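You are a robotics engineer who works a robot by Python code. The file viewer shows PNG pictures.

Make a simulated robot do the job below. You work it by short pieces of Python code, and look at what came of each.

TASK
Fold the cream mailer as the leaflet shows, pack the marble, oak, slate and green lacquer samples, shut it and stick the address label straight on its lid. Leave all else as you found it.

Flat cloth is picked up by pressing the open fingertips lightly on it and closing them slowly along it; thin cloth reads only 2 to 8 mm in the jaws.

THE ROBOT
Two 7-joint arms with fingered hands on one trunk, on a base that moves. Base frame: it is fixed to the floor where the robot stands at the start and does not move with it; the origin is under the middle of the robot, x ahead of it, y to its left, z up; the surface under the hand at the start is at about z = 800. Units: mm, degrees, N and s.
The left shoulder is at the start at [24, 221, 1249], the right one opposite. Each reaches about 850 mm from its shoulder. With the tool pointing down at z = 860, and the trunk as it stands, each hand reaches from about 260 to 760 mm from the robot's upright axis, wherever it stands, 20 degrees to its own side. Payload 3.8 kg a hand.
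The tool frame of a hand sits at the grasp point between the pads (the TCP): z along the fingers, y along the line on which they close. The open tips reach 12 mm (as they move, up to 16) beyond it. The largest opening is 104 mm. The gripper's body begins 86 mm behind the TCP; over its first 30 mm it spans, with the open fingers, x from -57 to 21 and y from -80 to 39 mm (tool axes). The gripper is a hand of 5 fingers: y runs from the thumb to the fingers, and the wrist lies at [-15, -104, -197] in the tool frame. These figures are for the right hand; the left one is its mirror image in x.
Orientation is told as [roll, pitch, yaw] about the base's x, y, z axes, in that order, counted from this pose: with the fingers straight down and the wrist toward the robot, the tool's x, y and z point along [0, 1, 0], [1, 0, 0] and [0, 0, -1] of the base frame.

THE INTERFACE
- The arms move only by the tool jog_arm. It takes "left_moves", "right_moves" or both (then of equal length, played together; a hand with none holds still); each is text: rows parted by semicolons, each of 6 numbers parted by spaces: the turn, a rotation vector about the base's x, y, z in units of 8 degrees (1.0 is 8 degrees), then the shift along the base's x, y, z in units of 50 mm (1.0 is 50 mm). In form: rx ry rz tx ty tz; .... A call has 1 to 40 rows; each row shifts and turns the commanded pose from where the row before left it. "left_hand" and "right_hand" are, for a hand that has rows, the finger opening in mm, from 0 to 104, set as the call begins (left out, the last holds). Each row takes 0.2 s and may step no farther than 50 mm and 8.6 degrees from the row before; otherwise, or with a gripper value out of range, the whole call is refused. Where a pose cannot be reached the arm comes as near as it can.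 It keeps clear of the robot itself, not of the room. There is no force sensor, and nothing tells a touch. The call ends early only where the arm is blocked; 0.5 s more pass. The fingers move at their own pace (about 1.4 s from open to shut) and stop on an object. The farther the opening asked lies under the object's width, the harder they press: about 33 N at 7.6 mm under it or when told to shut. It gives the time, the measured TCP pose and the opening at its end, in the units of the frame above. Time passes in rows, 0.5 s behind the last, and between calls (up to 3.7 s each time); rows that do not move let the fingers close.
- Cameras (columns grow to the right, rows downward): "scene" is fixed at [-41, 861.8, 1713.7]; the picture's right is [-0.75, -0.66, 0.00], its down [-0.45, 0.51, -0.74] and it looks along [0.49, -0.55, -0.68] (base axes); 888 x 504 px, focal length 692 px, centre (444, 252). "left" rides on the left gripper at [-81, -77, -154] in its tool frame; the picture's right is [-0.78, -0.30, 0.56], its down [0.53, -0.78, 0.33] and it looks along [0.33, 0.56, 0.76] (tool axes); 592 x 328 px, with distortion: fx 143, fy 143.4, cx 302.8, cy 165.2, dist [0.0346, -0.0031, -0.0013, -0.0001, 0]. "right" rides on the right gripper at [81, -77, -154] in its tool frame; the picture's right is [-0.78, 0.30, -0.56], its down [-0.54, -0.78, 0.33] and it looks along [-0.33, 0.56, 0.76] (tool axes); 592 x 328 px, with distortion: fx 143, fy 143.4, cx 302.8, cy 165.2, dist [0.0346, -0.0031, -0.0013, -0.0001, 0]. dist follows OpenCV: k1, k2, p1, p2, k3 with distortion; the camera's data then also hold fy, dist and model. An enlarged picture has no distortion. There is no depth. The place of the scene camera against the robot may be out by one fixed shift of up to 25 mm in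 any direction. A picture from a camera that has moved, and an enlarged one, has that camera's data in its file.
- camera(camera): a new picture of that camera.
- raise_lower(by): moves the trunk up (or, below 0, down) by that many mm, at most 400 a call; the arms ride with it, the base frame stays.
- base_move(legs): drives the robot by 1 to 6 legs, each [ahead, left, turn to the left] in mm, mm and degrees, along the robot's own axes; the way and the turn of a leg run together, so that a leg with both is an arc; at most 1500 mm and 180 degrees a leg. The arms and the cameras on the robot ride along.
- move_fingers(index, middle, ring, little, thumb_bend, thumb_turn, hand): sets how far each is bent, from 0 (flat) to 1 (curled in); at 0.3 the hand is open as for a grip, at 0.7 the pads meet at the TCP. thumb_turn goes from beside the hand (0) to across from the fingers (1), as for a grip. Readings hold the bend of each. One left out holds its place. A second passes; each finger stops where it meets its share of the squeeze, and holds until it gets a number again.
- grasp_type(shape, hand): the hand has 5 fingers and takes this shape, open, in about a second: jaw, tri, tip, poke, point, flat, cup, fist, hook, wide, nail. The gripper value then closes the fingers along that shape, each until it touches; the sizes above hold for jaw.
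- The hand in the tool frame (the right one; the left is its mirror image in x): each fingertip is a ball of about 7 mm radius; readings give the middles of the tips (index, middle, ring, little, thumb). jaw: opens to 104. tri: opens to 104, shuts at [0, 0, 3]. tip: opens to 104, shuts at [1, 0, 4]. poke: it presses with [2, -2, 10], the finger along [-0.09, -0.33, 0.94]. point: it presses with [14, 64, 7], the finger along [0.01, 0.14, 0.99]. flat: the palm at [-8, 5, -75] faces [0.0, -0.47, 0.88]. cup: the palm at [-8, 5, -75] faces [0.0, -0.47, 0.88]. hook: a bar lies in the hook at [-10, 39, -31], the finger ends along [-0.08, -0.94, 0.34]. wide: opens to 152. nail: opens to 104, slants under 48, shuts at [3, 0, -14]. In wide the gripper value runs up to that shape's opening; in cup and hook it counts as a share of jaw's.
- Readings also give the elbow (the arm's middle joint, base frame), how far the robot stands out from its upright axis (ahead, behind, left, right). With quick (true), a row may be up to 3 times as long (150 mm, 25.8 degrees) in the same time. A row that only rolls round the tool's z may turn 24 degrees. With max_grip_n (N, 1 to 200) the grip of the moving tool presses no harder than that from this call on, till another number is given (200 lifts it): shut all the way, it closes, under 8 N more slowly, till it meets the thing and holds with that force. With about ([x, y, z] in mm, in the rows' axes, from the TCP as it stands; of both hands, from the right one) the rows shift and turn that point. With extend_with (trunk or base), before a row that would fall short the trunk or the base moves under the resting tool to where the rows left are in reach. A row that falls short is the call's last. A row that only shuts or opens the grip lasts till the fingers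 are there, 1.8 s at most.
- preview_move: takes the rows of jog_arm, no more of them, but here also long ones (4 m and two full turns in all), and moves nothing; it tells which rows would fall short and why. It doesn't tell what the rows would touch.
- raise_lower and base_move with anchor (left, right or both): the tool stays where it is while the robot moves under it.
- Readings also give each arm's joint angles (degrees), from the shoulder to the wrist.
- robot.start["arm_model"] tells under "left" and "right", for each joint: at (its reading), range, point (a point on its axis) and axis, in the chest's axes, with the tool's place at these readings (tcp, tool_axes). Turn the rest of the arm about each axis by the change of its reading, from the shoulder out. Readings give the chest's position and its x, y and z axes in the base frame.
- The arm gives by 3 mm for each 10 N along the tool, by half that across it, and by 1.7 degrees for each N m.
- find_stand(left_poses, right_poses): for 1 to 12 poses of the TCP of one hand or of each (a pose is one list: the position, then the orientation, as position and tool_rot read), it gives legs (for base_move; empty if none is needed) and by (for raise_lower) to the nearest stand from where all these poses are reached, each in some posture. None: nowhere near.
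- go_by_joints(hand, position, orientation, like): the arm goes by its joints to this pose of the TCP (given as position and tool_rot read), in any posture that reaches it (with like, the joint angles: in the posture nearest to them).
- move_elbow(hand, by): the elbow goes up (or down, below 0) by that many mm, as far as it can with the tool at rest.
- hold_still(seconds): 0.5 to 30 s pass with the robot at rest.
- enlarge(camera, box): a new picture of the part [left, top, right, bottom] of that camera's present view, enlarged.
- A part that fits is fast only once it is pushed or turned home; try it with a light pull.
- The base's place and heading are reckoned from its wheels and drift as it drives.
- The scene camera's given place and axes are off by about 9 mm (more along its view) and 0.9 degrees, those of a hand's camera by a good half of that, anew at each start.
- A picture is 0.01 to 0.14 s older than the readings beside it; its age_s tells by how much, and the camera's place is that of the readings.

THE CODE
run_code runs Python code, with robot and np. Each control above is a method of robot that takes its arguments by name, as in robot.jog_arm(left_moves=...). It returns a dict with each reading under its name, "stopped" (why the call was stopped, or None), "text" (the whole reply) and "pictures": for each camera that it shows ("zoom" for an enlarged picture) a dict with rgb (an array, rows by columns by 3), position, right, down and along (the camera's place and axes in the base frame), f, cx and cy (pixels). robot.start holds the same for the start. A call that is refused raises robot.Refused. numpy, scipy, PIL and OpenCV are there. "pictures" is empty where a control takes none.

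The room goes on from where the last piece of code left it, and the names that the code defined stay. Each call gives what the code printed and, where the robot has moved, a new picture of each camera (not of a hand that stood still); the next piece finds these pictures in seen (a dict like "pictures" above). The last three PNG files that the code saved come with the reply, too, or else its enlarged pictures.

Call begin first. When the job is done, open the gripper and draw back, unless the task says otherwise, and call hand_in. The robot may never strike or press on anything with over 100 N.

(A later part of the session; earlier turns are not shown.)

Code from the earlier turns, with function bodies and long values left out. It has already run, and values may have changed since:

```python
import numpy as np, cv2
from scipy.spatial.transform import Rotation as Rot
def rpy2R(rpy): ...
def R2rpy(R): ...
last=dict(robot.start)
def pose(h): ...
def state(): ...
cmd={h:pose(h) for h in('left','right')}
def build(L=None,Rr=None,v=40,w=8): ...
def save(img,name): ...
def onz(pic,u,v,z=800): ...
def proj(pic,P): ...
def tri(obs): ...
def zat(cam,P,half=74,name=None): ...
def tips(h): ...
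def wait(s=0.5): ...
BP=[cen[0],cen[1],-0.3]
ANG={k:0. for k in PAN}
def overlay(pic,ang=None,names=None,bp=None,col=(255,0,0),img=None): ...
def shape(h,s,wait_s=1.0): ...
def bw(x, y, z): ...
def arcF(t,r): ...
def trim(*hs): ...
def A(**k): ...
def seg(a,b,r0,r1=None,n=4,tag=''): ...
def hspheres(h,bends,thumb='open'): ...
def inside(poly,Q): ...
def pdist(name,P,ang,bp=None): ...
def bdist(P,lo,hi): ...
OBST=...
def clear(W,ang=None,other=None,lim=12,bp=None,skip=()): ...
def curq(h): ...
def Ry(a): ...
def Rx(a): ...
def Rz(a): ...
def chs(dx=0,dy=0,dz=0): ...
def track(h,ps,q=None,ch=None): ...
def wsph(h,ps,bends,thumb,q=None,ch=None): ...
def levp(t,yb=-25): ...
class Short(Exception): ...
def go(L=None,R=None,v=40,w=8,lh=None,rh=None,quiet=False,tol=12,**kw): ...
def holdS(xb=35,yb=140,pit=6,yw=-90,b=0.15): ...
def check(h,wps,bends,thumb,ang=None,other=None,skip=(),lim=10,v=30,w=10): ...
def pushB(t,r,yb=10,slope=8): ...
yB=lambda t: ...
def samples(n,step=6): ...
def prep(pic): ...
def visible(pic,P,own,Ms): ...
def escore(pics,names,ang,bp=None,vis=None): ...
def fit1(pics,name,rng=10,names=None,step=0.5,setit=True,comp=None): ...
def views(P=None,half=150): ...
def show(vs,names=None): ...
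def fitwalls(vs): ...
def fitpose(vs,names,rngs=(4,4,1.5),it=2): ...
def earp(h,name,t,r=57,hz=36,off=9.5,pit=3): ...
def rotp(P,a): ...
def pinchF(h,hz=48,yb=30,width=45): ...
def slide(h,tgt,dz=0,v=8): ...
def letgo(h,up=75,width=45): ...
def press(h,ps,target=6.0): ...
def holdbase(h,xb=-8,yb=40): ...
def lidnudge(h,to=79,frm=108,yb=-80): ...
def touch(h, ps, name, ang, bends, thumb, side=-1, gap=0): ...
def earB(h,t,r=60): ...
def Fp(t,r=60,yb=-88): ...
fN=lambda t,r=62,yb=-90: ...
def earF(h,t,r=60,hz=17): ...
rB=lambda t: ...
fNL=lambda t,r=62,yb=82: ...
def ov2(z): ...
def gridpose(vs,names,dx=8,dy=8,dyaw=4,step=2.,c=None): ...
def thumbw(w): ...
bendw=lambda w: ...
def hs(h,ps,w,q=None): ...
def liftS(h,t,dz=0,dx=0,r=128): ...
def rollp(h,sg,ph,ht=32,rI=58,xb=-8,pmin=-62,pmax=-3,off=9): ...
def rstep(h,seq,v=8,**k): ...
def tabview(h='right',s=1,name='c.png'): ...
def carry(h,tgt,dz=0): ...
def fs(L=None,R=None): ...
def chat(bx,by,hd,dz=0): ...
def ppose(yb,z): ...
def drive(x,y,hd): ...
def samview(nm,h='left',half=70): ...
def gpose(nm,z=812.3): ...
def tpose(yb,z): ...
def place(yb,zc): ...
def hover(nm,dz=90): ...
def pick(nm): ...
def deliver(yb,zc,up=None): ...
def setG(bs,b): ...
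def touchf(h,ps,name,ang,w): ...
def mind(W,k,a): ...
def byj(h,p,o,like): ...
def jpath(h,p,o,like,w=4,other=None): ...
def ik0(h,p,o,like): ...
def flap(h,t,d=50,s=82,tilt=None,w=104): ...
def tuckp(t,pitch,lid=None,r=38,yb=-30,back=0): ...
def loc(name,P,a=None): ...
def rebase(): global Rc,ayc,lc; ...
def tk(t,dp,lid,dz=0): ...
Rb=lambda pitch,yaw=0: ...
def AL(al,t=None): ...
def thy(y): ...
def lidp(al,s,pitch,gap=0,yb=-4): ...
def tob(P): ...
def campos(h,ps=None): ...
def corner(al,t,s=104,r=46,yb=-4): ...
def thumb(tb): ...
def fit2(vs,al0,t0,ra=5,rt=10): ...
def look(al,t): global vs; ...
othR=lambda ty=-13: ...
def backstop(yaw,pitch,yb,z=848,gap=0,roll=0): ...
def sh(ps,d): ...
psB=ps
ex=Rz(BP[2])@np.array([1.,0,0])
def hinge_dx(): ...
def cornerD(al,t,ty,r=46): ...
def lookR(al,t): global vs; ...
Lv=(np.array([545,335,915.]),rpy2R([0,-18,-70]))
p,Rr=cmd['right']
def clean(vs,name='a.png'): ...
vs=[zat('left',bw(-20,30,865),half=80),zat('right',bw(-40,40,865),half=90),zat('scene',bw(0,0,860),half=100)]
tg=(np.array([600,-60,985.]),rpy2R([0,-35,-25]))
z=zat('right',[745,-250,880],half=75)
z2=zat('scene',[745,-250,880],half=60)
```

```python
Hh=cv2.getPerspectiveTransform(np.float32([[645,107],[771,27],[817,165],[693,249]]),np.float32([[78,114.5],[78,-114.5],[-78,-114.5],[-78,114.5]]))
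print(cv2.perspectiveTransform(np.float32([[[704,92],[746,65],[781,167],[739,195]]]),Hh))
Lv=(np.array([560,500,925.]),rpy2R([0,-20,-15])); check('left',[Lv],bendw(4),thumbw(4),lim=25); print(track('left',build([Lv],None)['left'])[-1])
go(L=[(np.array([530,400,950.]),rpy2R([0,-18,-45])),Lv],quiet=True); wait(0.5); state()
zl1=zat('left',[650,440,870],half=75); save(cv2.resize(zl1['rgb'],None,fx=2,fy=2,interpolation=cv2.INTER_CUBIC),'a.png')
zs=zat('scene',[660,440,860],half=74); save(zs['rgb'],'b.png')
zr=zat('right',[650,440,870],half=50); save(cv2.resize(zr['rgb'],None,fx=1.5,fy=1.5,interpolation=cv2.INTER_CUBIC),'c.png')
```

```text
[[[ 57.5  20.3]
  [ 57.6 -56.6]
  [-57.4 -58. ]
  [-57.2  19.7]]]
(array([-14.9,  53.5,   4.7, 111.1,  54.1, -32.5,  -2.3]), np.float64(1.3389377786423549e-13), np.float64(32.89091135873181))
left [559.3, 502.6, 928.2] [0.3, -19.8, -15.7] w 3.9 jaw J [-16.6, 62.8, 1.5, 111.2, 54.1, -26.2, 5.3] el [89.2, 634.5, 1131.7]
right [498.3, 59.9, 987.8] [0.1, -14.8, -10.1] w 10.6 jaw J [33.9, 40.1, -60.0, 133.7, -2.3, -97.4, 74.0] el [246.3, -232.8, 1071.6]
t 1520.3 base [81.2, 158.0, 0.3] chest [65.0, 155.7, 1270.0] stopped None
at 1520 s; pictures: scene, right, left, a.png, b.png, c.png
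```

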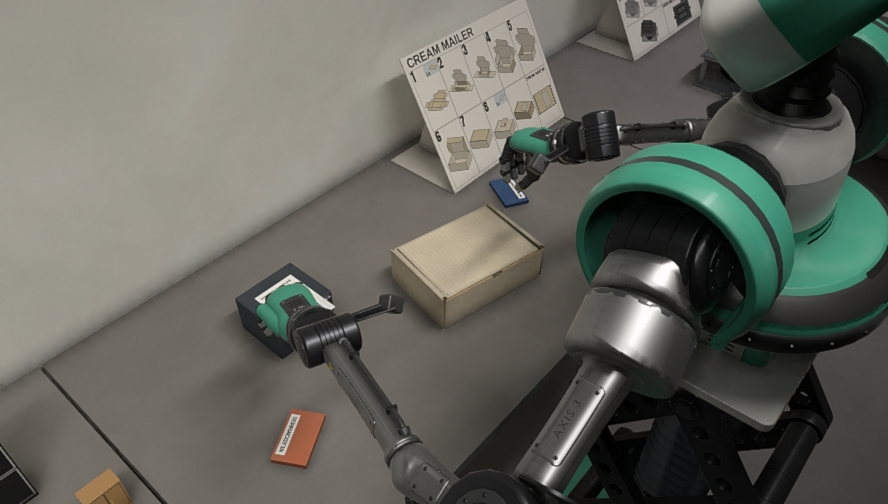

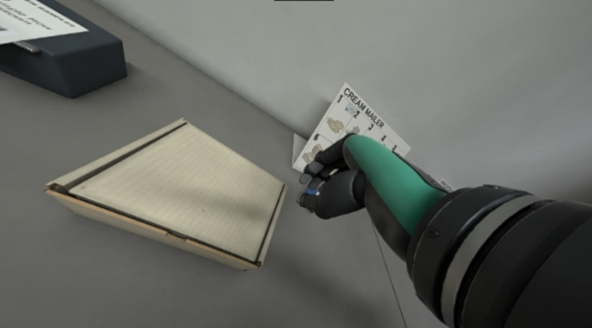

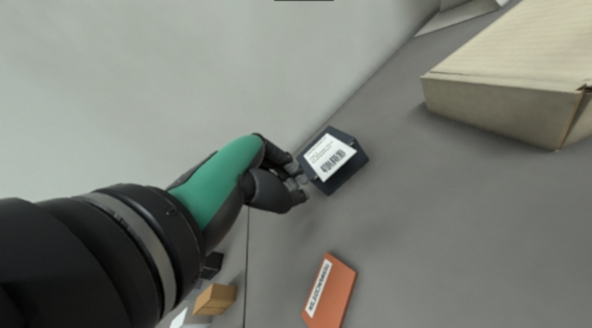

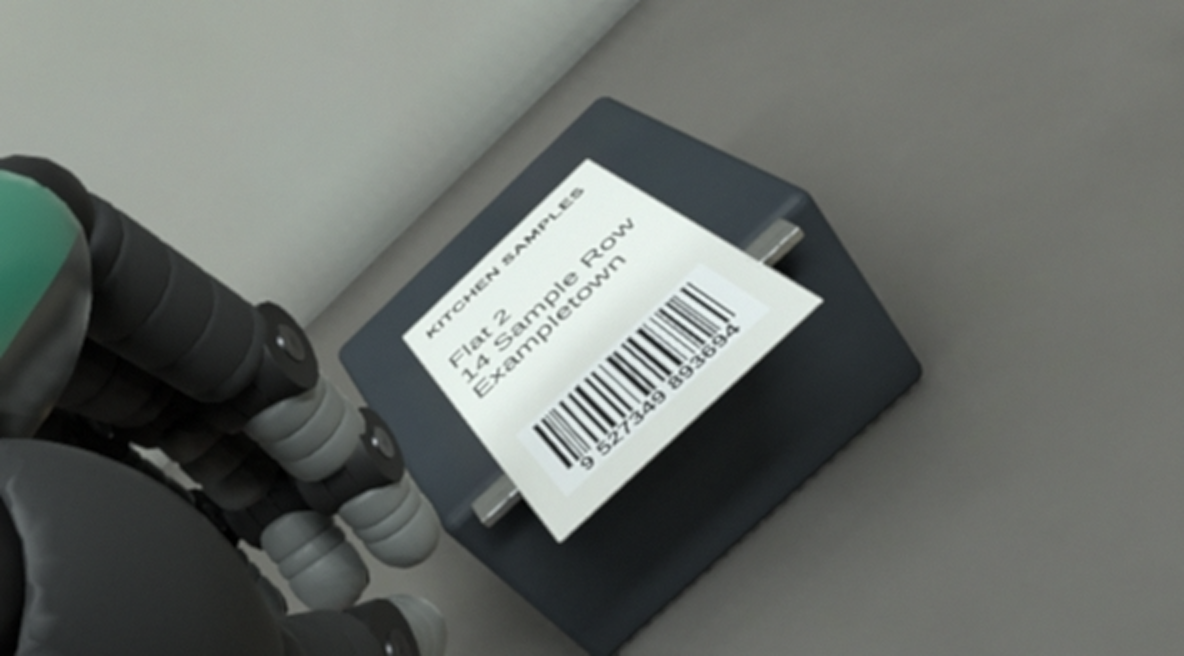

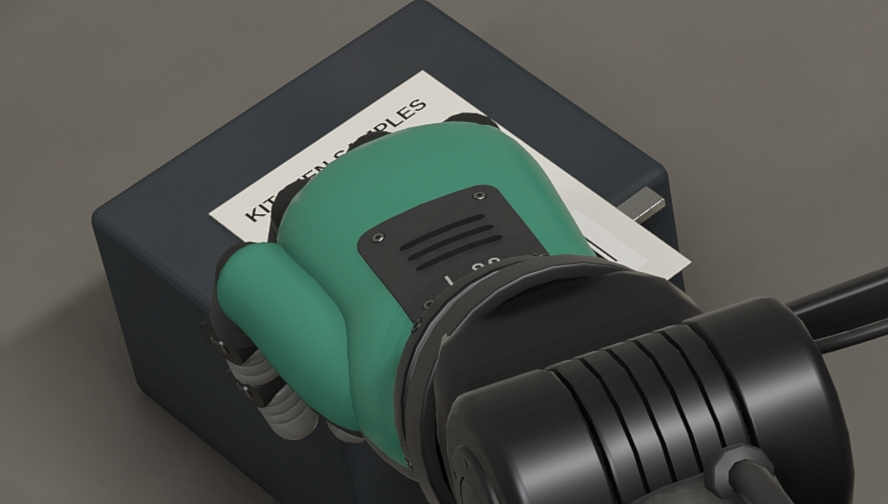

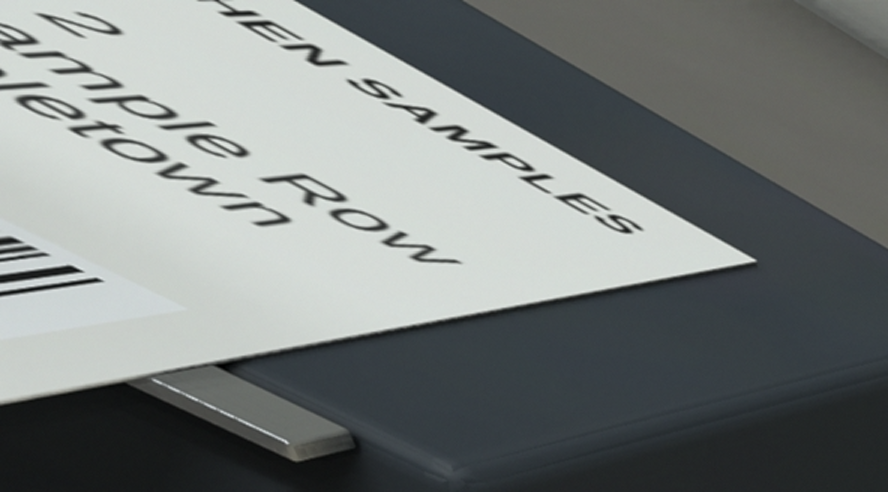

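```python
c1={'FR':(588,159),'FL':(402,338),'NL':(560,543),'NR':(823,300)}
cs={'FR':(423,70),'FL':(208,214),'NR':(692,264)}
for k in cs: print(k,tri([(zl1,c1[k][0]/2-.25,c1[k][1]/2-.25),(zs,*cs[k])]))
for k in c1: print(k,onz(zl1,c1[k][0]/2-.25,c1[k][1]/2-.25,875))
drive(10,158,0)
go(L=[(np.array([520,470,900.]),rpy2R([0,-50,0]))],quiet=True); wait(0.5); state()
zl2=zat('left',[640,440,870],half=75); save(cv2.resize(zl2['rgb'],None,fx=2,fy=2,interpolation=cv2.INTER_CUBIC),'a.png')
zs2=zat('scene',[660,440,860],half=74); save(zs2['rgb'],'b.png')
```

```text
FR (array([710.4, 405.5, 874.5]), [0.3, 0.3])
FL (array([709.8, 481.7, 874.6]), [0.5, 0.5])
NR (array([596.6, 405. , 874.5]), [0.1, 0.1])
FR [709.1 406.  875. ]
FL [708.2 481.9 875. ]
NL [594.8 480.6 875. ]
NR [596.2 405.1 875. ]
stopped None [20.3, 152.4, 0.1] [519.0, 393.0, 554.0, 451.0]
left [520.3, 470.0, 900.1] [0.0, -50.1, 0.1] w 3.9 jaw J [-16.3, 19.2, 4.5, 103.3, 18.4, 1.3, 1.3] el [-19.6, 472.2, 997.8]
right [431.9, 58.0, 988.4] [0.2, -14.8, -10.3] w 10.6 jaw J [33.9, 40.1, -60.0, 133.7, -2.3, -97.4, 74.0] el [180.0, -231.7, 1074.4]
t 1524.0 base [20.6, 152.3, 0.1] chest [-2.9, 154.7, 1270.2] stopped None
at 1524 s; pictures: scene, right, left, a.png, b.png
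```

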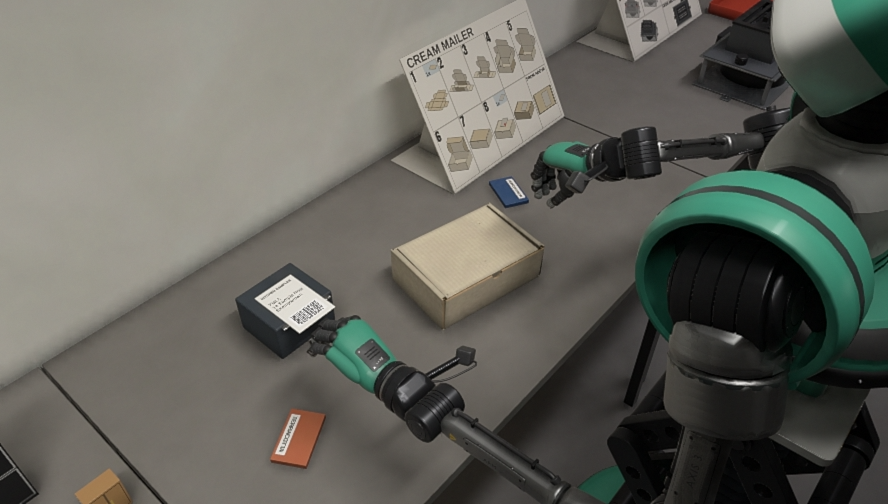

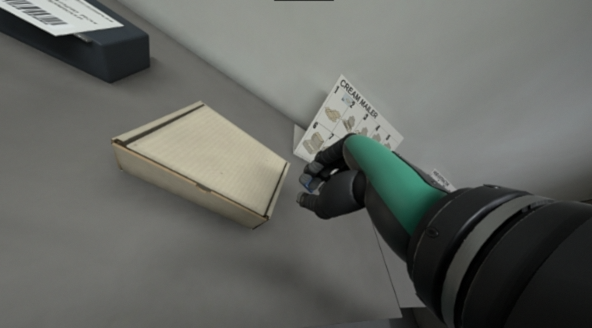

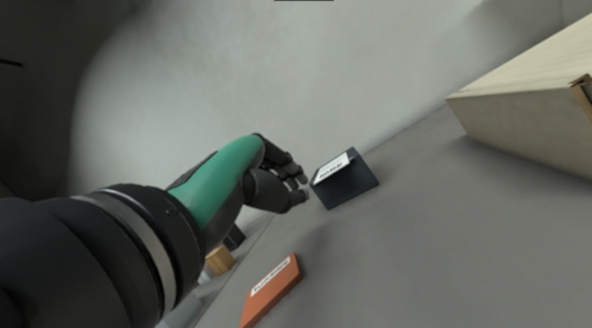

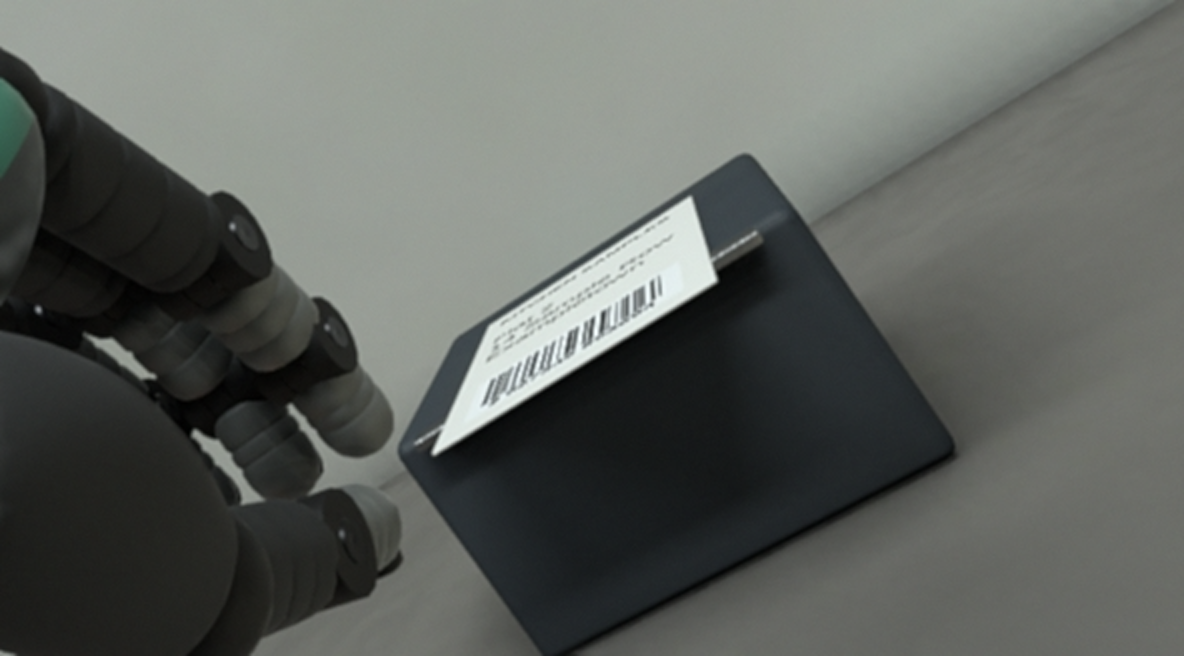

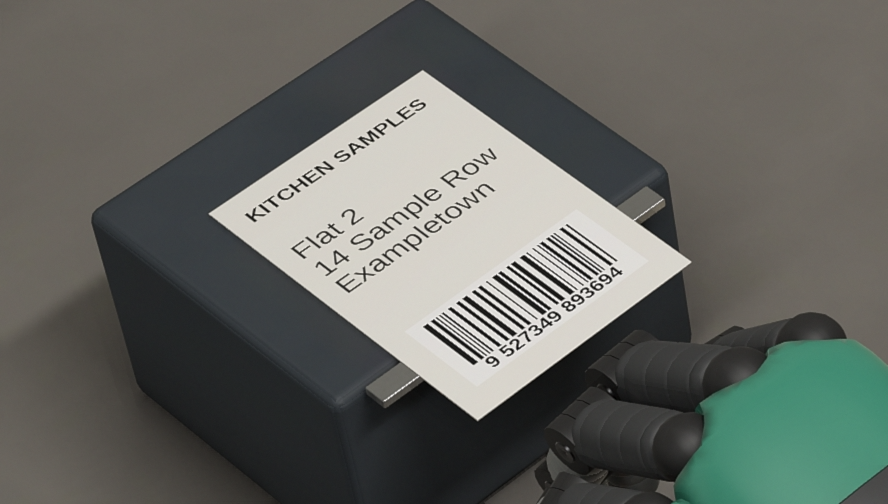

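```python
c2={'FR':(691,196),'FL':(488,318),'NL':(432,456),'NR':(717,280)}
cs={'FR':(423,70),'FL':(208,214),'NL':(477,420),'NR':(692,264)}
LC={}
for k in cs:
    LC[k]=tri([(zl2,c2[k][0]/2-.25,c2[k][1]/2-.25),(zs2,*cs[k])]); print(k,LC[k],onz(zs2,*cs[k],874.5))
print('bar',onz(zs2,385,403,873),onz(zs2,665,203,873),'body',onz(zs2,340,402,873))
shape('left','tri',0.5)
for w in (30,12,0):
    go(L=[cmd['left']],lh=w,quiet=True,max_grip_n=12); wait(0.8); print(w,last['left_fingertips'],last['left_grip_width'])
z=zat('right',pose('left')[0],half=60); z3=zat('left',pose('left')[0],half=80)
save(np.hstack([z['rgb'],z3['rgb']]),'a.png')
```

```text
FR (array([709.4, 406.2, 875.6]), [0.4, 0.4]) [710.7 405.1 874.5]
FL (array([708.8, 481.5, 877.1]), [1.0, 1.0]) [710.4 481.2 874.5]
NL (array([596.1, 481.1, 875. ]), [0.4, 0.4]) [596.8 480.5 874.5]
NR (array([595.8, 405.6, 875.4]), [0.0, 0.0]) [596.4 405.2 874.5]
bar [620.7 492.1 873. ] [620.5 393.7 873. ] body [629.9 499.8 873. ]
30 [[-9.5, 22.0, 4.1], [9.5, 21.8, 4.4], [25.2, -7.5, -54.6], [35.3, -8.8, -62.3], [0.3, -23.3, 3.4]] 29.7
12 [[-9.7, 12.9, 4.1], [9.5, 12.5, 4.1], [24.8, -6.4, -55.4], [36.6, -7.9, -62.0], [0.4, -14.0, 2.6]] 11.6
0 [[-8.7, 2.7, 4.1], [9.6, 2.3, 4.3], [24.2, -5.9, -62.9], [36.5, -5.9, -68.6], [-0.2, -2.9, 2.1]] 0.0
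at 1532 s; pictures: scene, left, a.png
```

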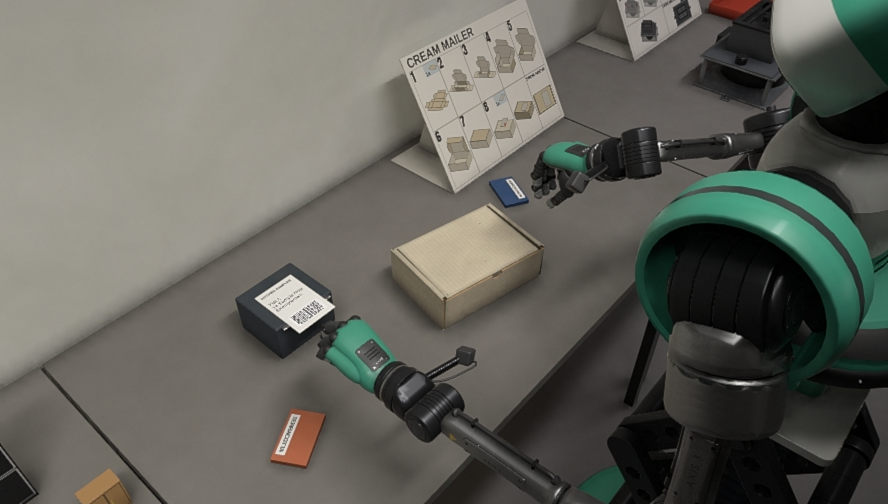

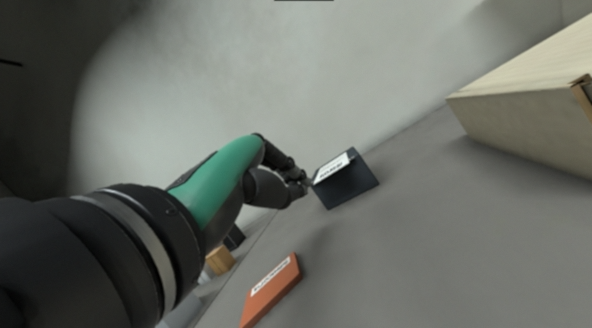

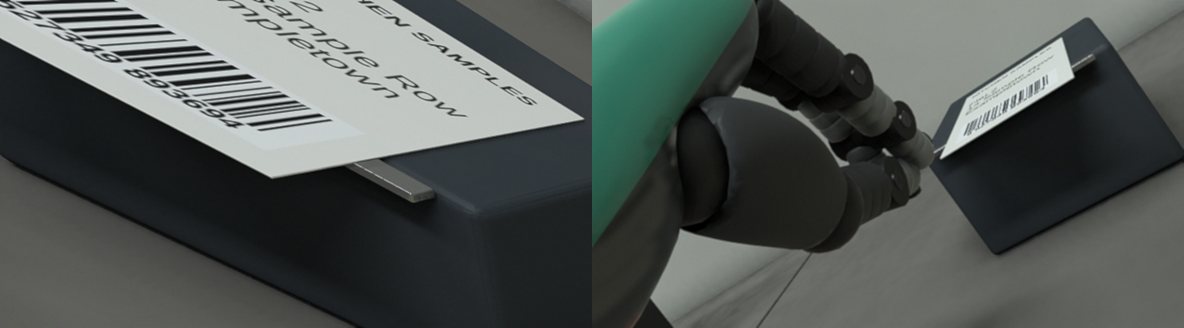

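```python
Rl=rpy2R([0,-66,0.2]); gL=(np.array([609.5,443.3,876.8]),Rl)
OB0=OBST.pop('disp'); OBST['disp']=([629,385,800],[748,502,874])
ANG.update(AL(-1,90))
wp=[(np.array([545,443.3,880.]),Rl),(np.array([580,443.3,876.8]),Rl),gL]
check('left',wp,bendw(28),thumbw(28),lim=16); print(track('left',build(wp,None)['left'])[-1])
go(L=[cmd['left']],lh=28,quiet=True)
go(L=wp[:2],v=20,quiet=True); trim('left'); wait(0.5); state(); print(tips('left')[[0,1,4]])
z=zat('left',[600,440,875],half=70); save(cv2.resize(z['rgb'],None,fx=1.5,fy=1.5,interpolation=cv2.INTER_CUBIC),'a.png')
im=cv2.resize(z['rgb'],None,fx=1.5,fy=1.5,interpolation=cv2.INTER_CUBIC)
for k in LC: cv2.circle(im,tuple(int(round(x*1.5)) for x in proj(z,LC[k][0])[0]),4,(255,0,0),1)
save(im,'a.png')
```

```text
4 / 5 [609.5 443.3 876.8] disp:midT 13
(array([ 6.1, 16.8, -8.6, 69.3, 21.4, 31.3, -3.2]), np.float64(5.560669216736574e-13), np.float64(39.80816960620325))
left [580.1, 440.8, 877.3] [0.3, -66.1, -0.1] w 28.0 tri J [-0.7, 14.3, -3.8, 76.1, 14.5, 30.3, 0.1] el [52.5, 445.9, 983.5]
right [431.9, 58.0, 988.5] [0.2, -14.8, -10.3] w 10.6 jaw J [33.9, 40.1, -60.0, 133.7, -2.3, -97.4, 74.0] el [180.0, -231.7, 1074.4]
t 1536.2 base [20.6, 152.3, 0.1] chest [-2.9, 154.7, 1270.2] stopped None
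[[592.6 431.4 895.6]
 [591.8 449.4 894.2]
 [574.3 440.5 855.9]]
at 1536 s; pictures: scene, left, a.png
```

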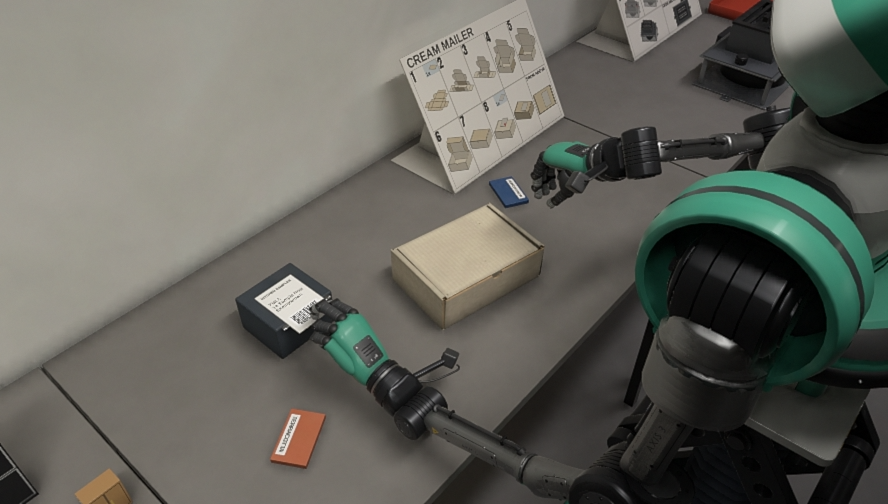

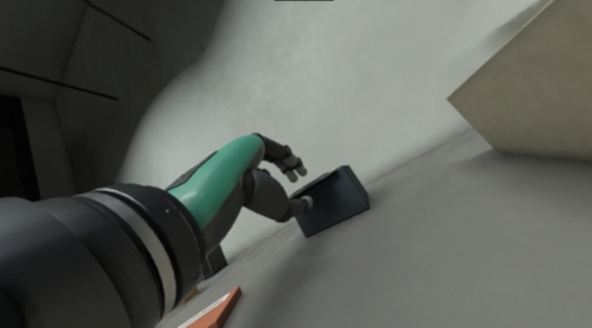

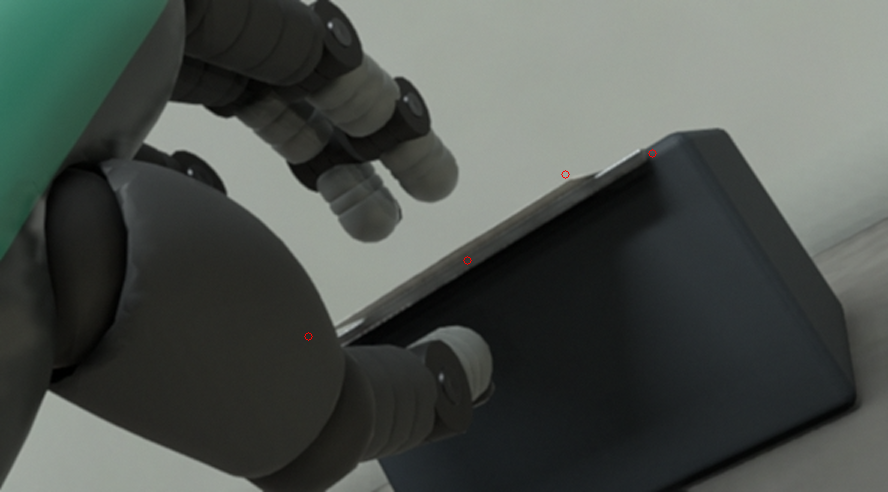

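```python
gL=(np.array([609.5,444.5,875.8]),Rl)
go(L=[gL],v=8,quiet=True); trim('left'); print(pose('left')[0],tips('left')[[0,1,4]])
go(L=[cmd['left']],lh=0,max_grip_n=12,quiet=True); wait(1.2); state(); print(last['left_fingertips'],tips('left')[[0,1,4]])
z=zat('left',[610,440,875],half=70); save(cv2.resize(z['rgb'],None,fx=1.5,fy=1.5,interpolation=cv2.INTER_CUBIC),'a.png')
save(zat('scene',[660,440,860],half=74)['rgb'],'b.png')
save(cv2.resize(zat('right',[630,440,875],half=60)['rgb'],None,fx=1.5,fy=1.5,interpolation=cv2.INTER_CUBIC),'c.png')
```

```text
[609.2 445.1 875.1] [[621.7 435.7 893.4]
 [620.9 453.7 892. ]
 [603.5 444.8 853.7]]
left [609.6, 444.9, 878.4] [0.0, -66.6, 0.0] w 0.0 tri J [5.9, 14.4, -5.2, 68.9, 14.1, 31.5, 1.2] el [83.0, 446.8, 987.1]
right [431.7, 57.9, 988.5] [0.2, -14.8, -10.3] w 10.6 jaw J [33.9, 40.1, -60.0, 133.7, -2.3, -97.4, 74.0] el [180.0, -231.7, 1074.4]
t 1541.1 base [20.6, 152.3, 0.1] chest [-3.1, 154.6, 1270.2] stopped None
[[-8.4, 4.8, 3.2], [9.6, 5.8, 4.1], [24.5, -6.2, -64.5], [36.0, -7.1, -70.1], [0.8, -6.7, 1.7]] [[614.4 436.5 881.5]
 [615.7 454.5 882.1]
 [608.5 445.7 871.6]]
at 1541 s; pictures: scene, left, a.png, b.png, c.png
```

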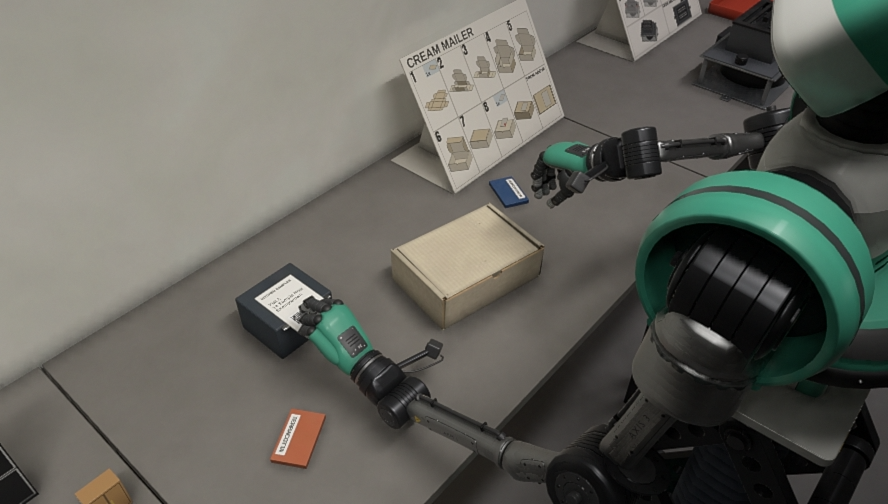

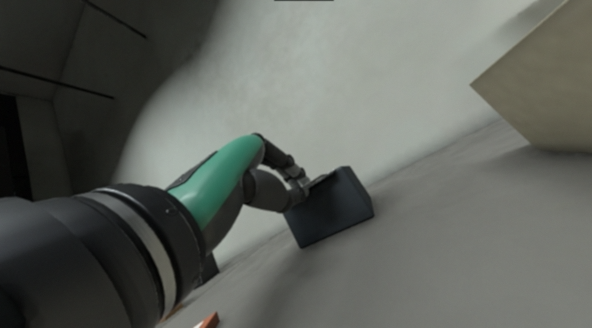

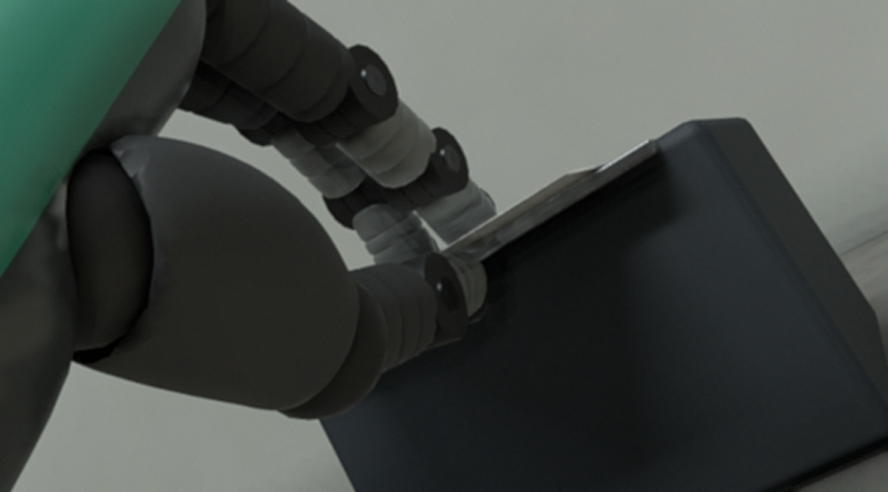

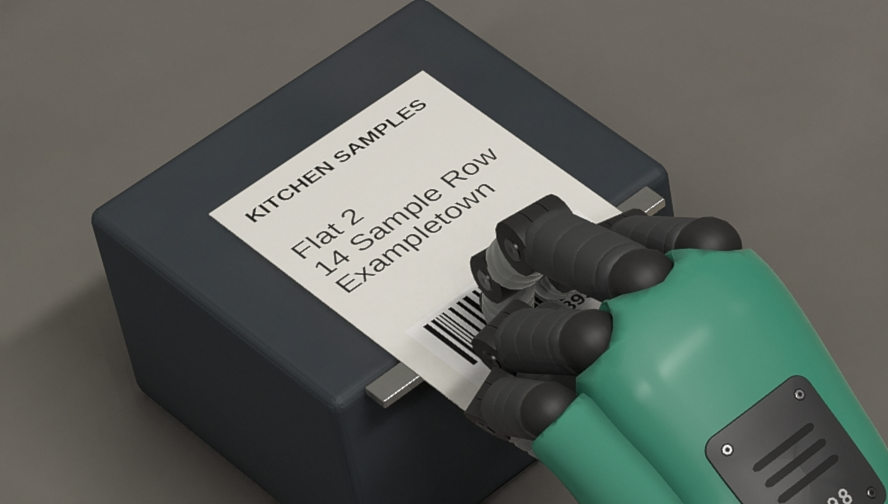

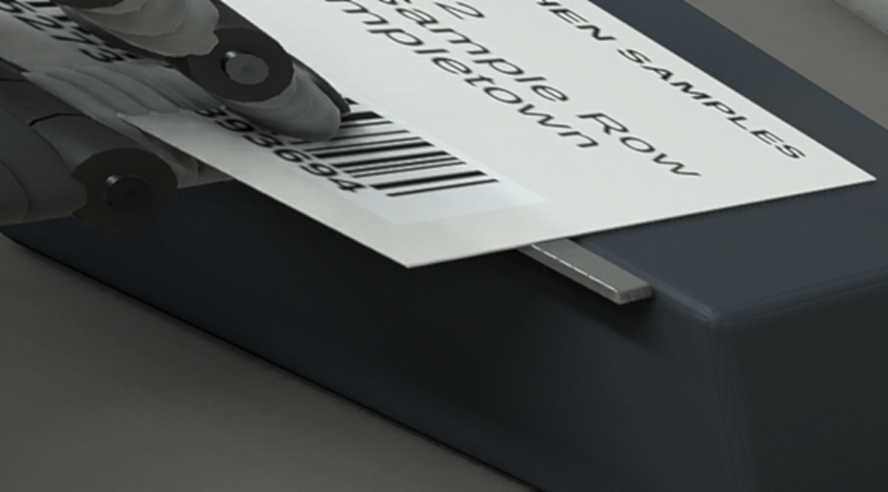

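```python
wait(0.5); print(last['left_fingertips'])
p,_=cmd['left']
go(L=[(p+[-4,0,4],Rl),(p+[-14,0,10],Rl)],v=3,quiet=True); wait(0.8); print(pose('left')[0]-cmd['left'][0],last['left_fingertips'])
def lab3():
    z=zat('left',pose('left')[0]+[10,0,-5],half=70); save(cv2.resize(z['rgb'],None,fx=1.5,fy=1.5,interpolation=cv2.INTER_CUBIC),'a.png')
    s=zat('scene',pose('left')[0]+[50,0,-10],half=74); save(s['rgb'],'b.png')
    r=zat('right',pose('left')[0]+[40,0,-10],half=70); save(cv2.resize(r['rgb'],None,fx=1.5,fy=1.5,interpolation=cv2.INTER_CUBIC),'c.png'); return z,s,r
_=lab3()
```

```text
[[-10.1, 5.0, 5.4], [9.1, 4.5, 3.5], [25.5, -5.1, -66.1], [36.9, -6.3, -70.6], [-0.6, -8.4, 1.9]]
[ 0.5 -0.2  0.5] [[-10.5, 3.8, 4.0], [8.6, 4.3, 3.3], [24.9, -4.2, -65.0], [36.9, -6.3, -70.6], [-0.6, -8.4, 1.9]]
at 1544 s; pictures: scene, left, a.png, b.png, c.png
```

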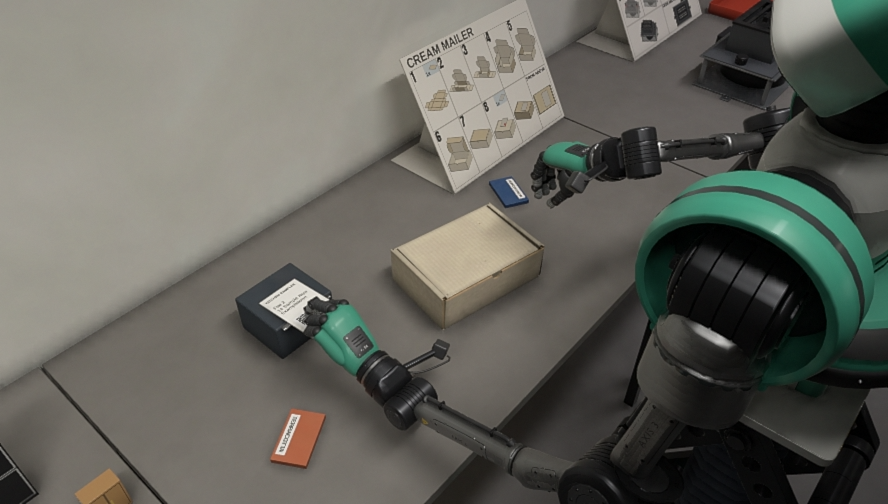

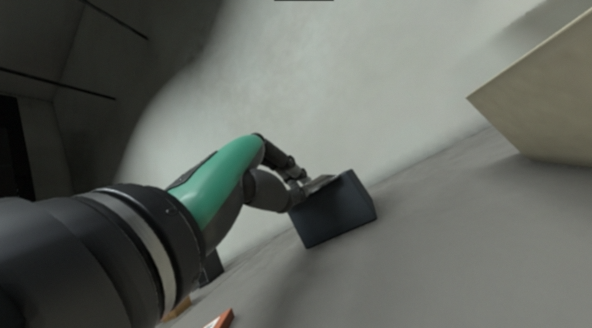

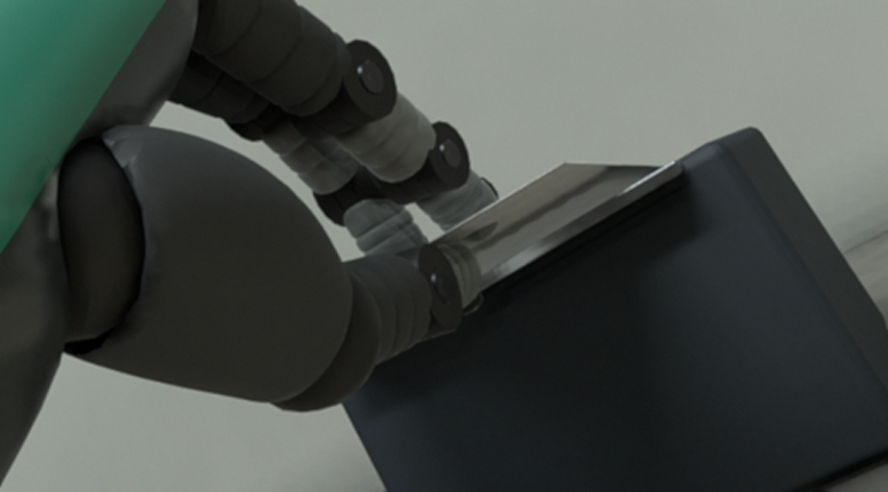

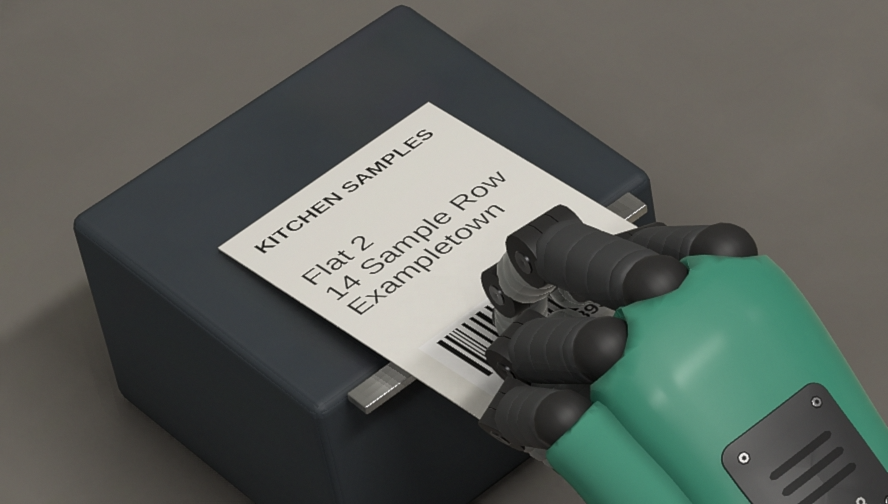

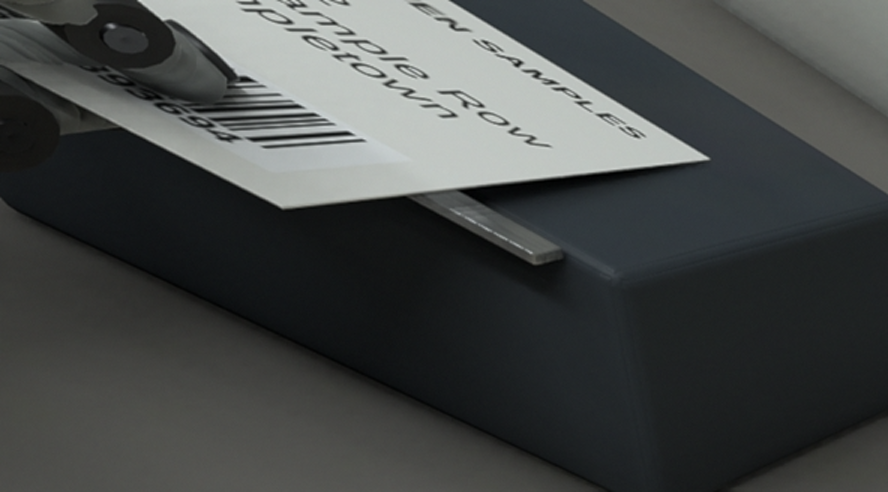

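```python
go(L=[(p+[-18,0,35],Rl),(p+[-25,0,85],Rl)],v=8,quiet=True); wait(1.0); print(pose('left')[0]-cmd['left'][0],last['left_fingertips'])
z,s,r=lab3()
```

```text
[0.2 0.3 0. ] [[-10.0, 3.0, 3.8], [9.8, 4.3, 3.7], [24.9, -4.2, -65.0], [36.9, -6.3, -70.6], [0.0, -6.4, 2.5]]
at 1547 s; pictures: scene, left, a.png, b.png, c.png
```

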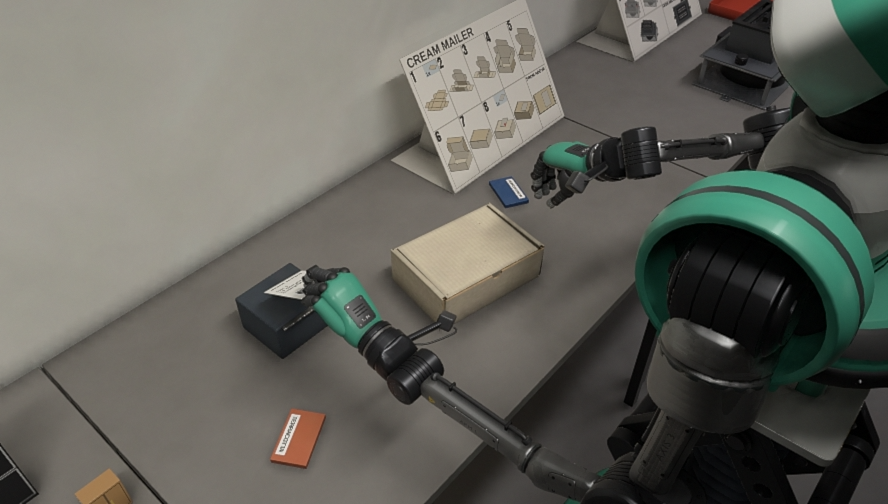

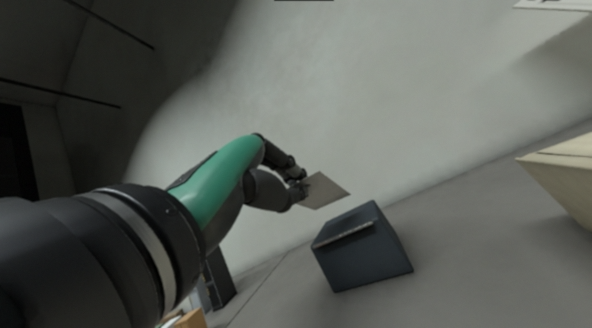

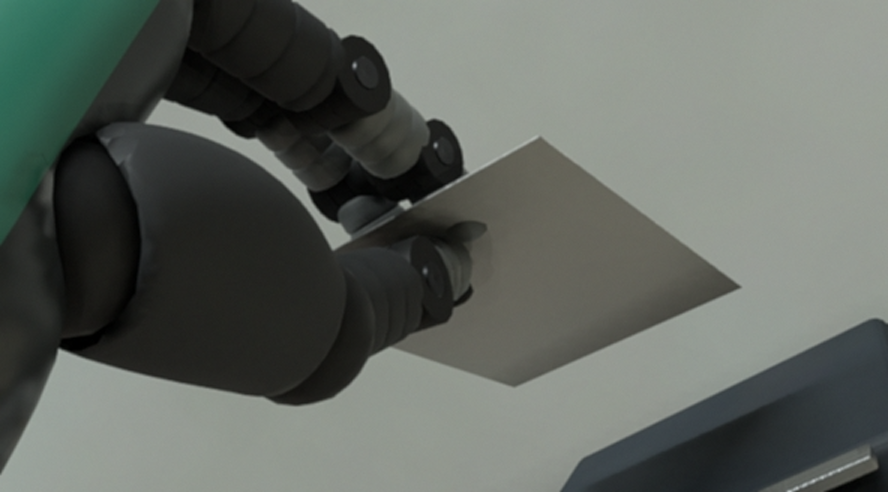

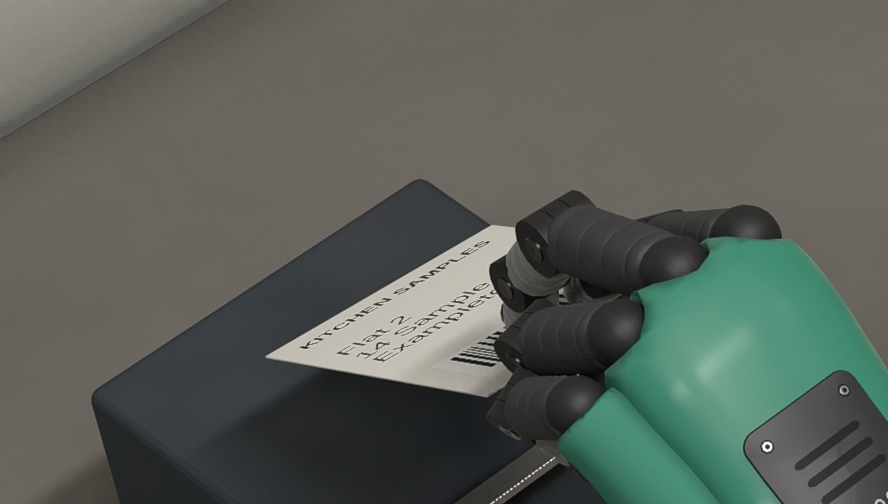

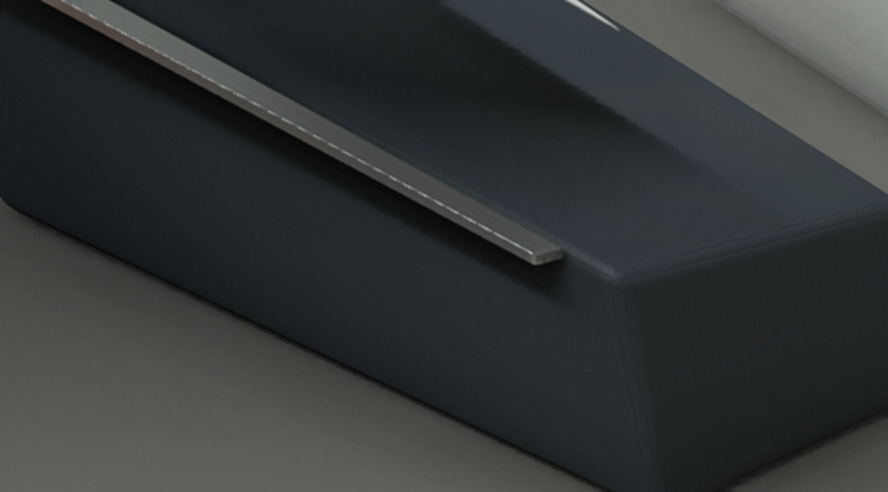

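```python
from scipy.optimize import least_squares
LB={'FR':(57,-38),'FL':(57,38),'NL':(-57,38),'NR':(-57,-38)}
def labfit(obs,x0):
    def res(x):
        Rm=Rot.from_euler('xyz',x[3:],degrees=True).as_matrix()
        return np.concatenate([(proj(pic,x[:3]+Rm@np.r_[LB[k],0])[0]-[u,v])*wt for pic,k,u,v,wt in obs])
    o=least_squares(res,x0); return o.x,np.round(o.fun,1)
def px(u,v,s=1.5): return ((u+.5)/s-.5,(v+.5)/s-.5)
obs=[(z,'NR',*px(540,136),1),(z,'FR',*px(742,287),1),(z,'FL',*px(515,387),1),(s,'FL',264,357,1),(s,'FR',492,225,1)]
xl,rs=labfit(obs,np.r_[pose('left')[0]+[40,0,-25],0,30,0]); print(xl,rs)
pT_,RT_=pose('left'); Rlab=Rot.from_euler('xyz',xl[3:],degrees=True).as_matrix()
labT=(RT_.T@(xl[:3]-pT_),RT_.T@Rlab); print(labT)
print((tips('left')[[0,1,4]]-xl[:3])@Rlab)
```

```text
[622.1 444.1 939.2   3.9  27.8   0.4] [-0.   0.   0.9 -0.9 -0.2 -0.8 -0.3  0.7 -0.1  0.4]
(array([-0.9, -4.6, 43. ]), array([[ 0. ,  1. , -0.1],
       [-0.1,  0.1,  1. ],
       [ 1. ,  0. ,  0.1]]))
[[-39.6  -8.7   5.5]
 [-39.8  11.2   5.5]
 [-40.2   0.7  -4.6]]
at 1547 s; pictures: none, as the robot has not moved
```

```python
BP[:]=[525,150.5,-10.7]; ANG.update(AL(-1,90)); ANG['F']=89
def labpose(tilt,dz=0,dx=0,dy=0,dyaw=0,zl=877.3):
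    Rw=Rz(BP[2]+dyaw)@Ry(tilt); far=bw(57+dx,-18.7+dy,zl+dz); c=far-Rw@np.array([57.,0,0])
    Rt=Rw@labT[1].T; return (c-Rt@labT[0],Rt)
print(Ry(30)@[1,0,0])
q=curq('left')
for tl,dz in [(26,60),(24,10),(22,0)]:
    ps=labpose(tl,dz); tr=track('left',build([ps],None)['left']); q,e,m=tr[-1]
    print(ps[0],R2rpy(ps[1]),q,round(m),clear(hs('left',ps,0,q),lim=30))
Rv=(bw(60,-70,985),Rb(0,30)); check('right',[Rv],bendw(10),thumbw(10),lim=30); print(track('right',build(None,[Rv])['right'])[-1],tob(campos('right',Rv)))
go(R=[Rv],rh=2,quiet=True); wait(0.5)
vr=zat('right',bw(0,0,877),half=125); vsn=zat('scene',bw(0,0,860),half=100)
save(cv2.resize(overlay(vr,None,['lid','PL','PR','F']),None,fx=2,fy=2,interpolation=cv2.INTER_CUBIC),'a.png'); save(overlay(vsn,None,['lid','SL','F','PR']),'b.png')
```

```text
[ 0.9  0.  -0.5]
[490.  139.2 982.7] [ -8.9 -67.6  -1. ] [-11.4  -0.3 -31.9 103.   50.4  25.6 -57.5] 23 
[488.5 139.5 929.5] [ -9.9 -69.6  -0. ] [ -6.    4.7 -37.   90.8  47.1  38.1 -46.9] 28 
[487.1 139.8 916.3] [-11.  -71.6   1.1] [ -4.    5.5 -38.9  86.   44.9  43.3 -42.8] 28 F:thb 16, lid:thb 18, T:thb 19
(array([ 58.4,  36.5, -61.4,  97. ,  43.8, -68.2,  34.9]), np.float64(4.651264290309441e-13), np.float64(46.81696668553573)) [[ -47.2  -38.4 1139. ]]
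at 1550 s; pictures: scene, right, a.png, b.png
```

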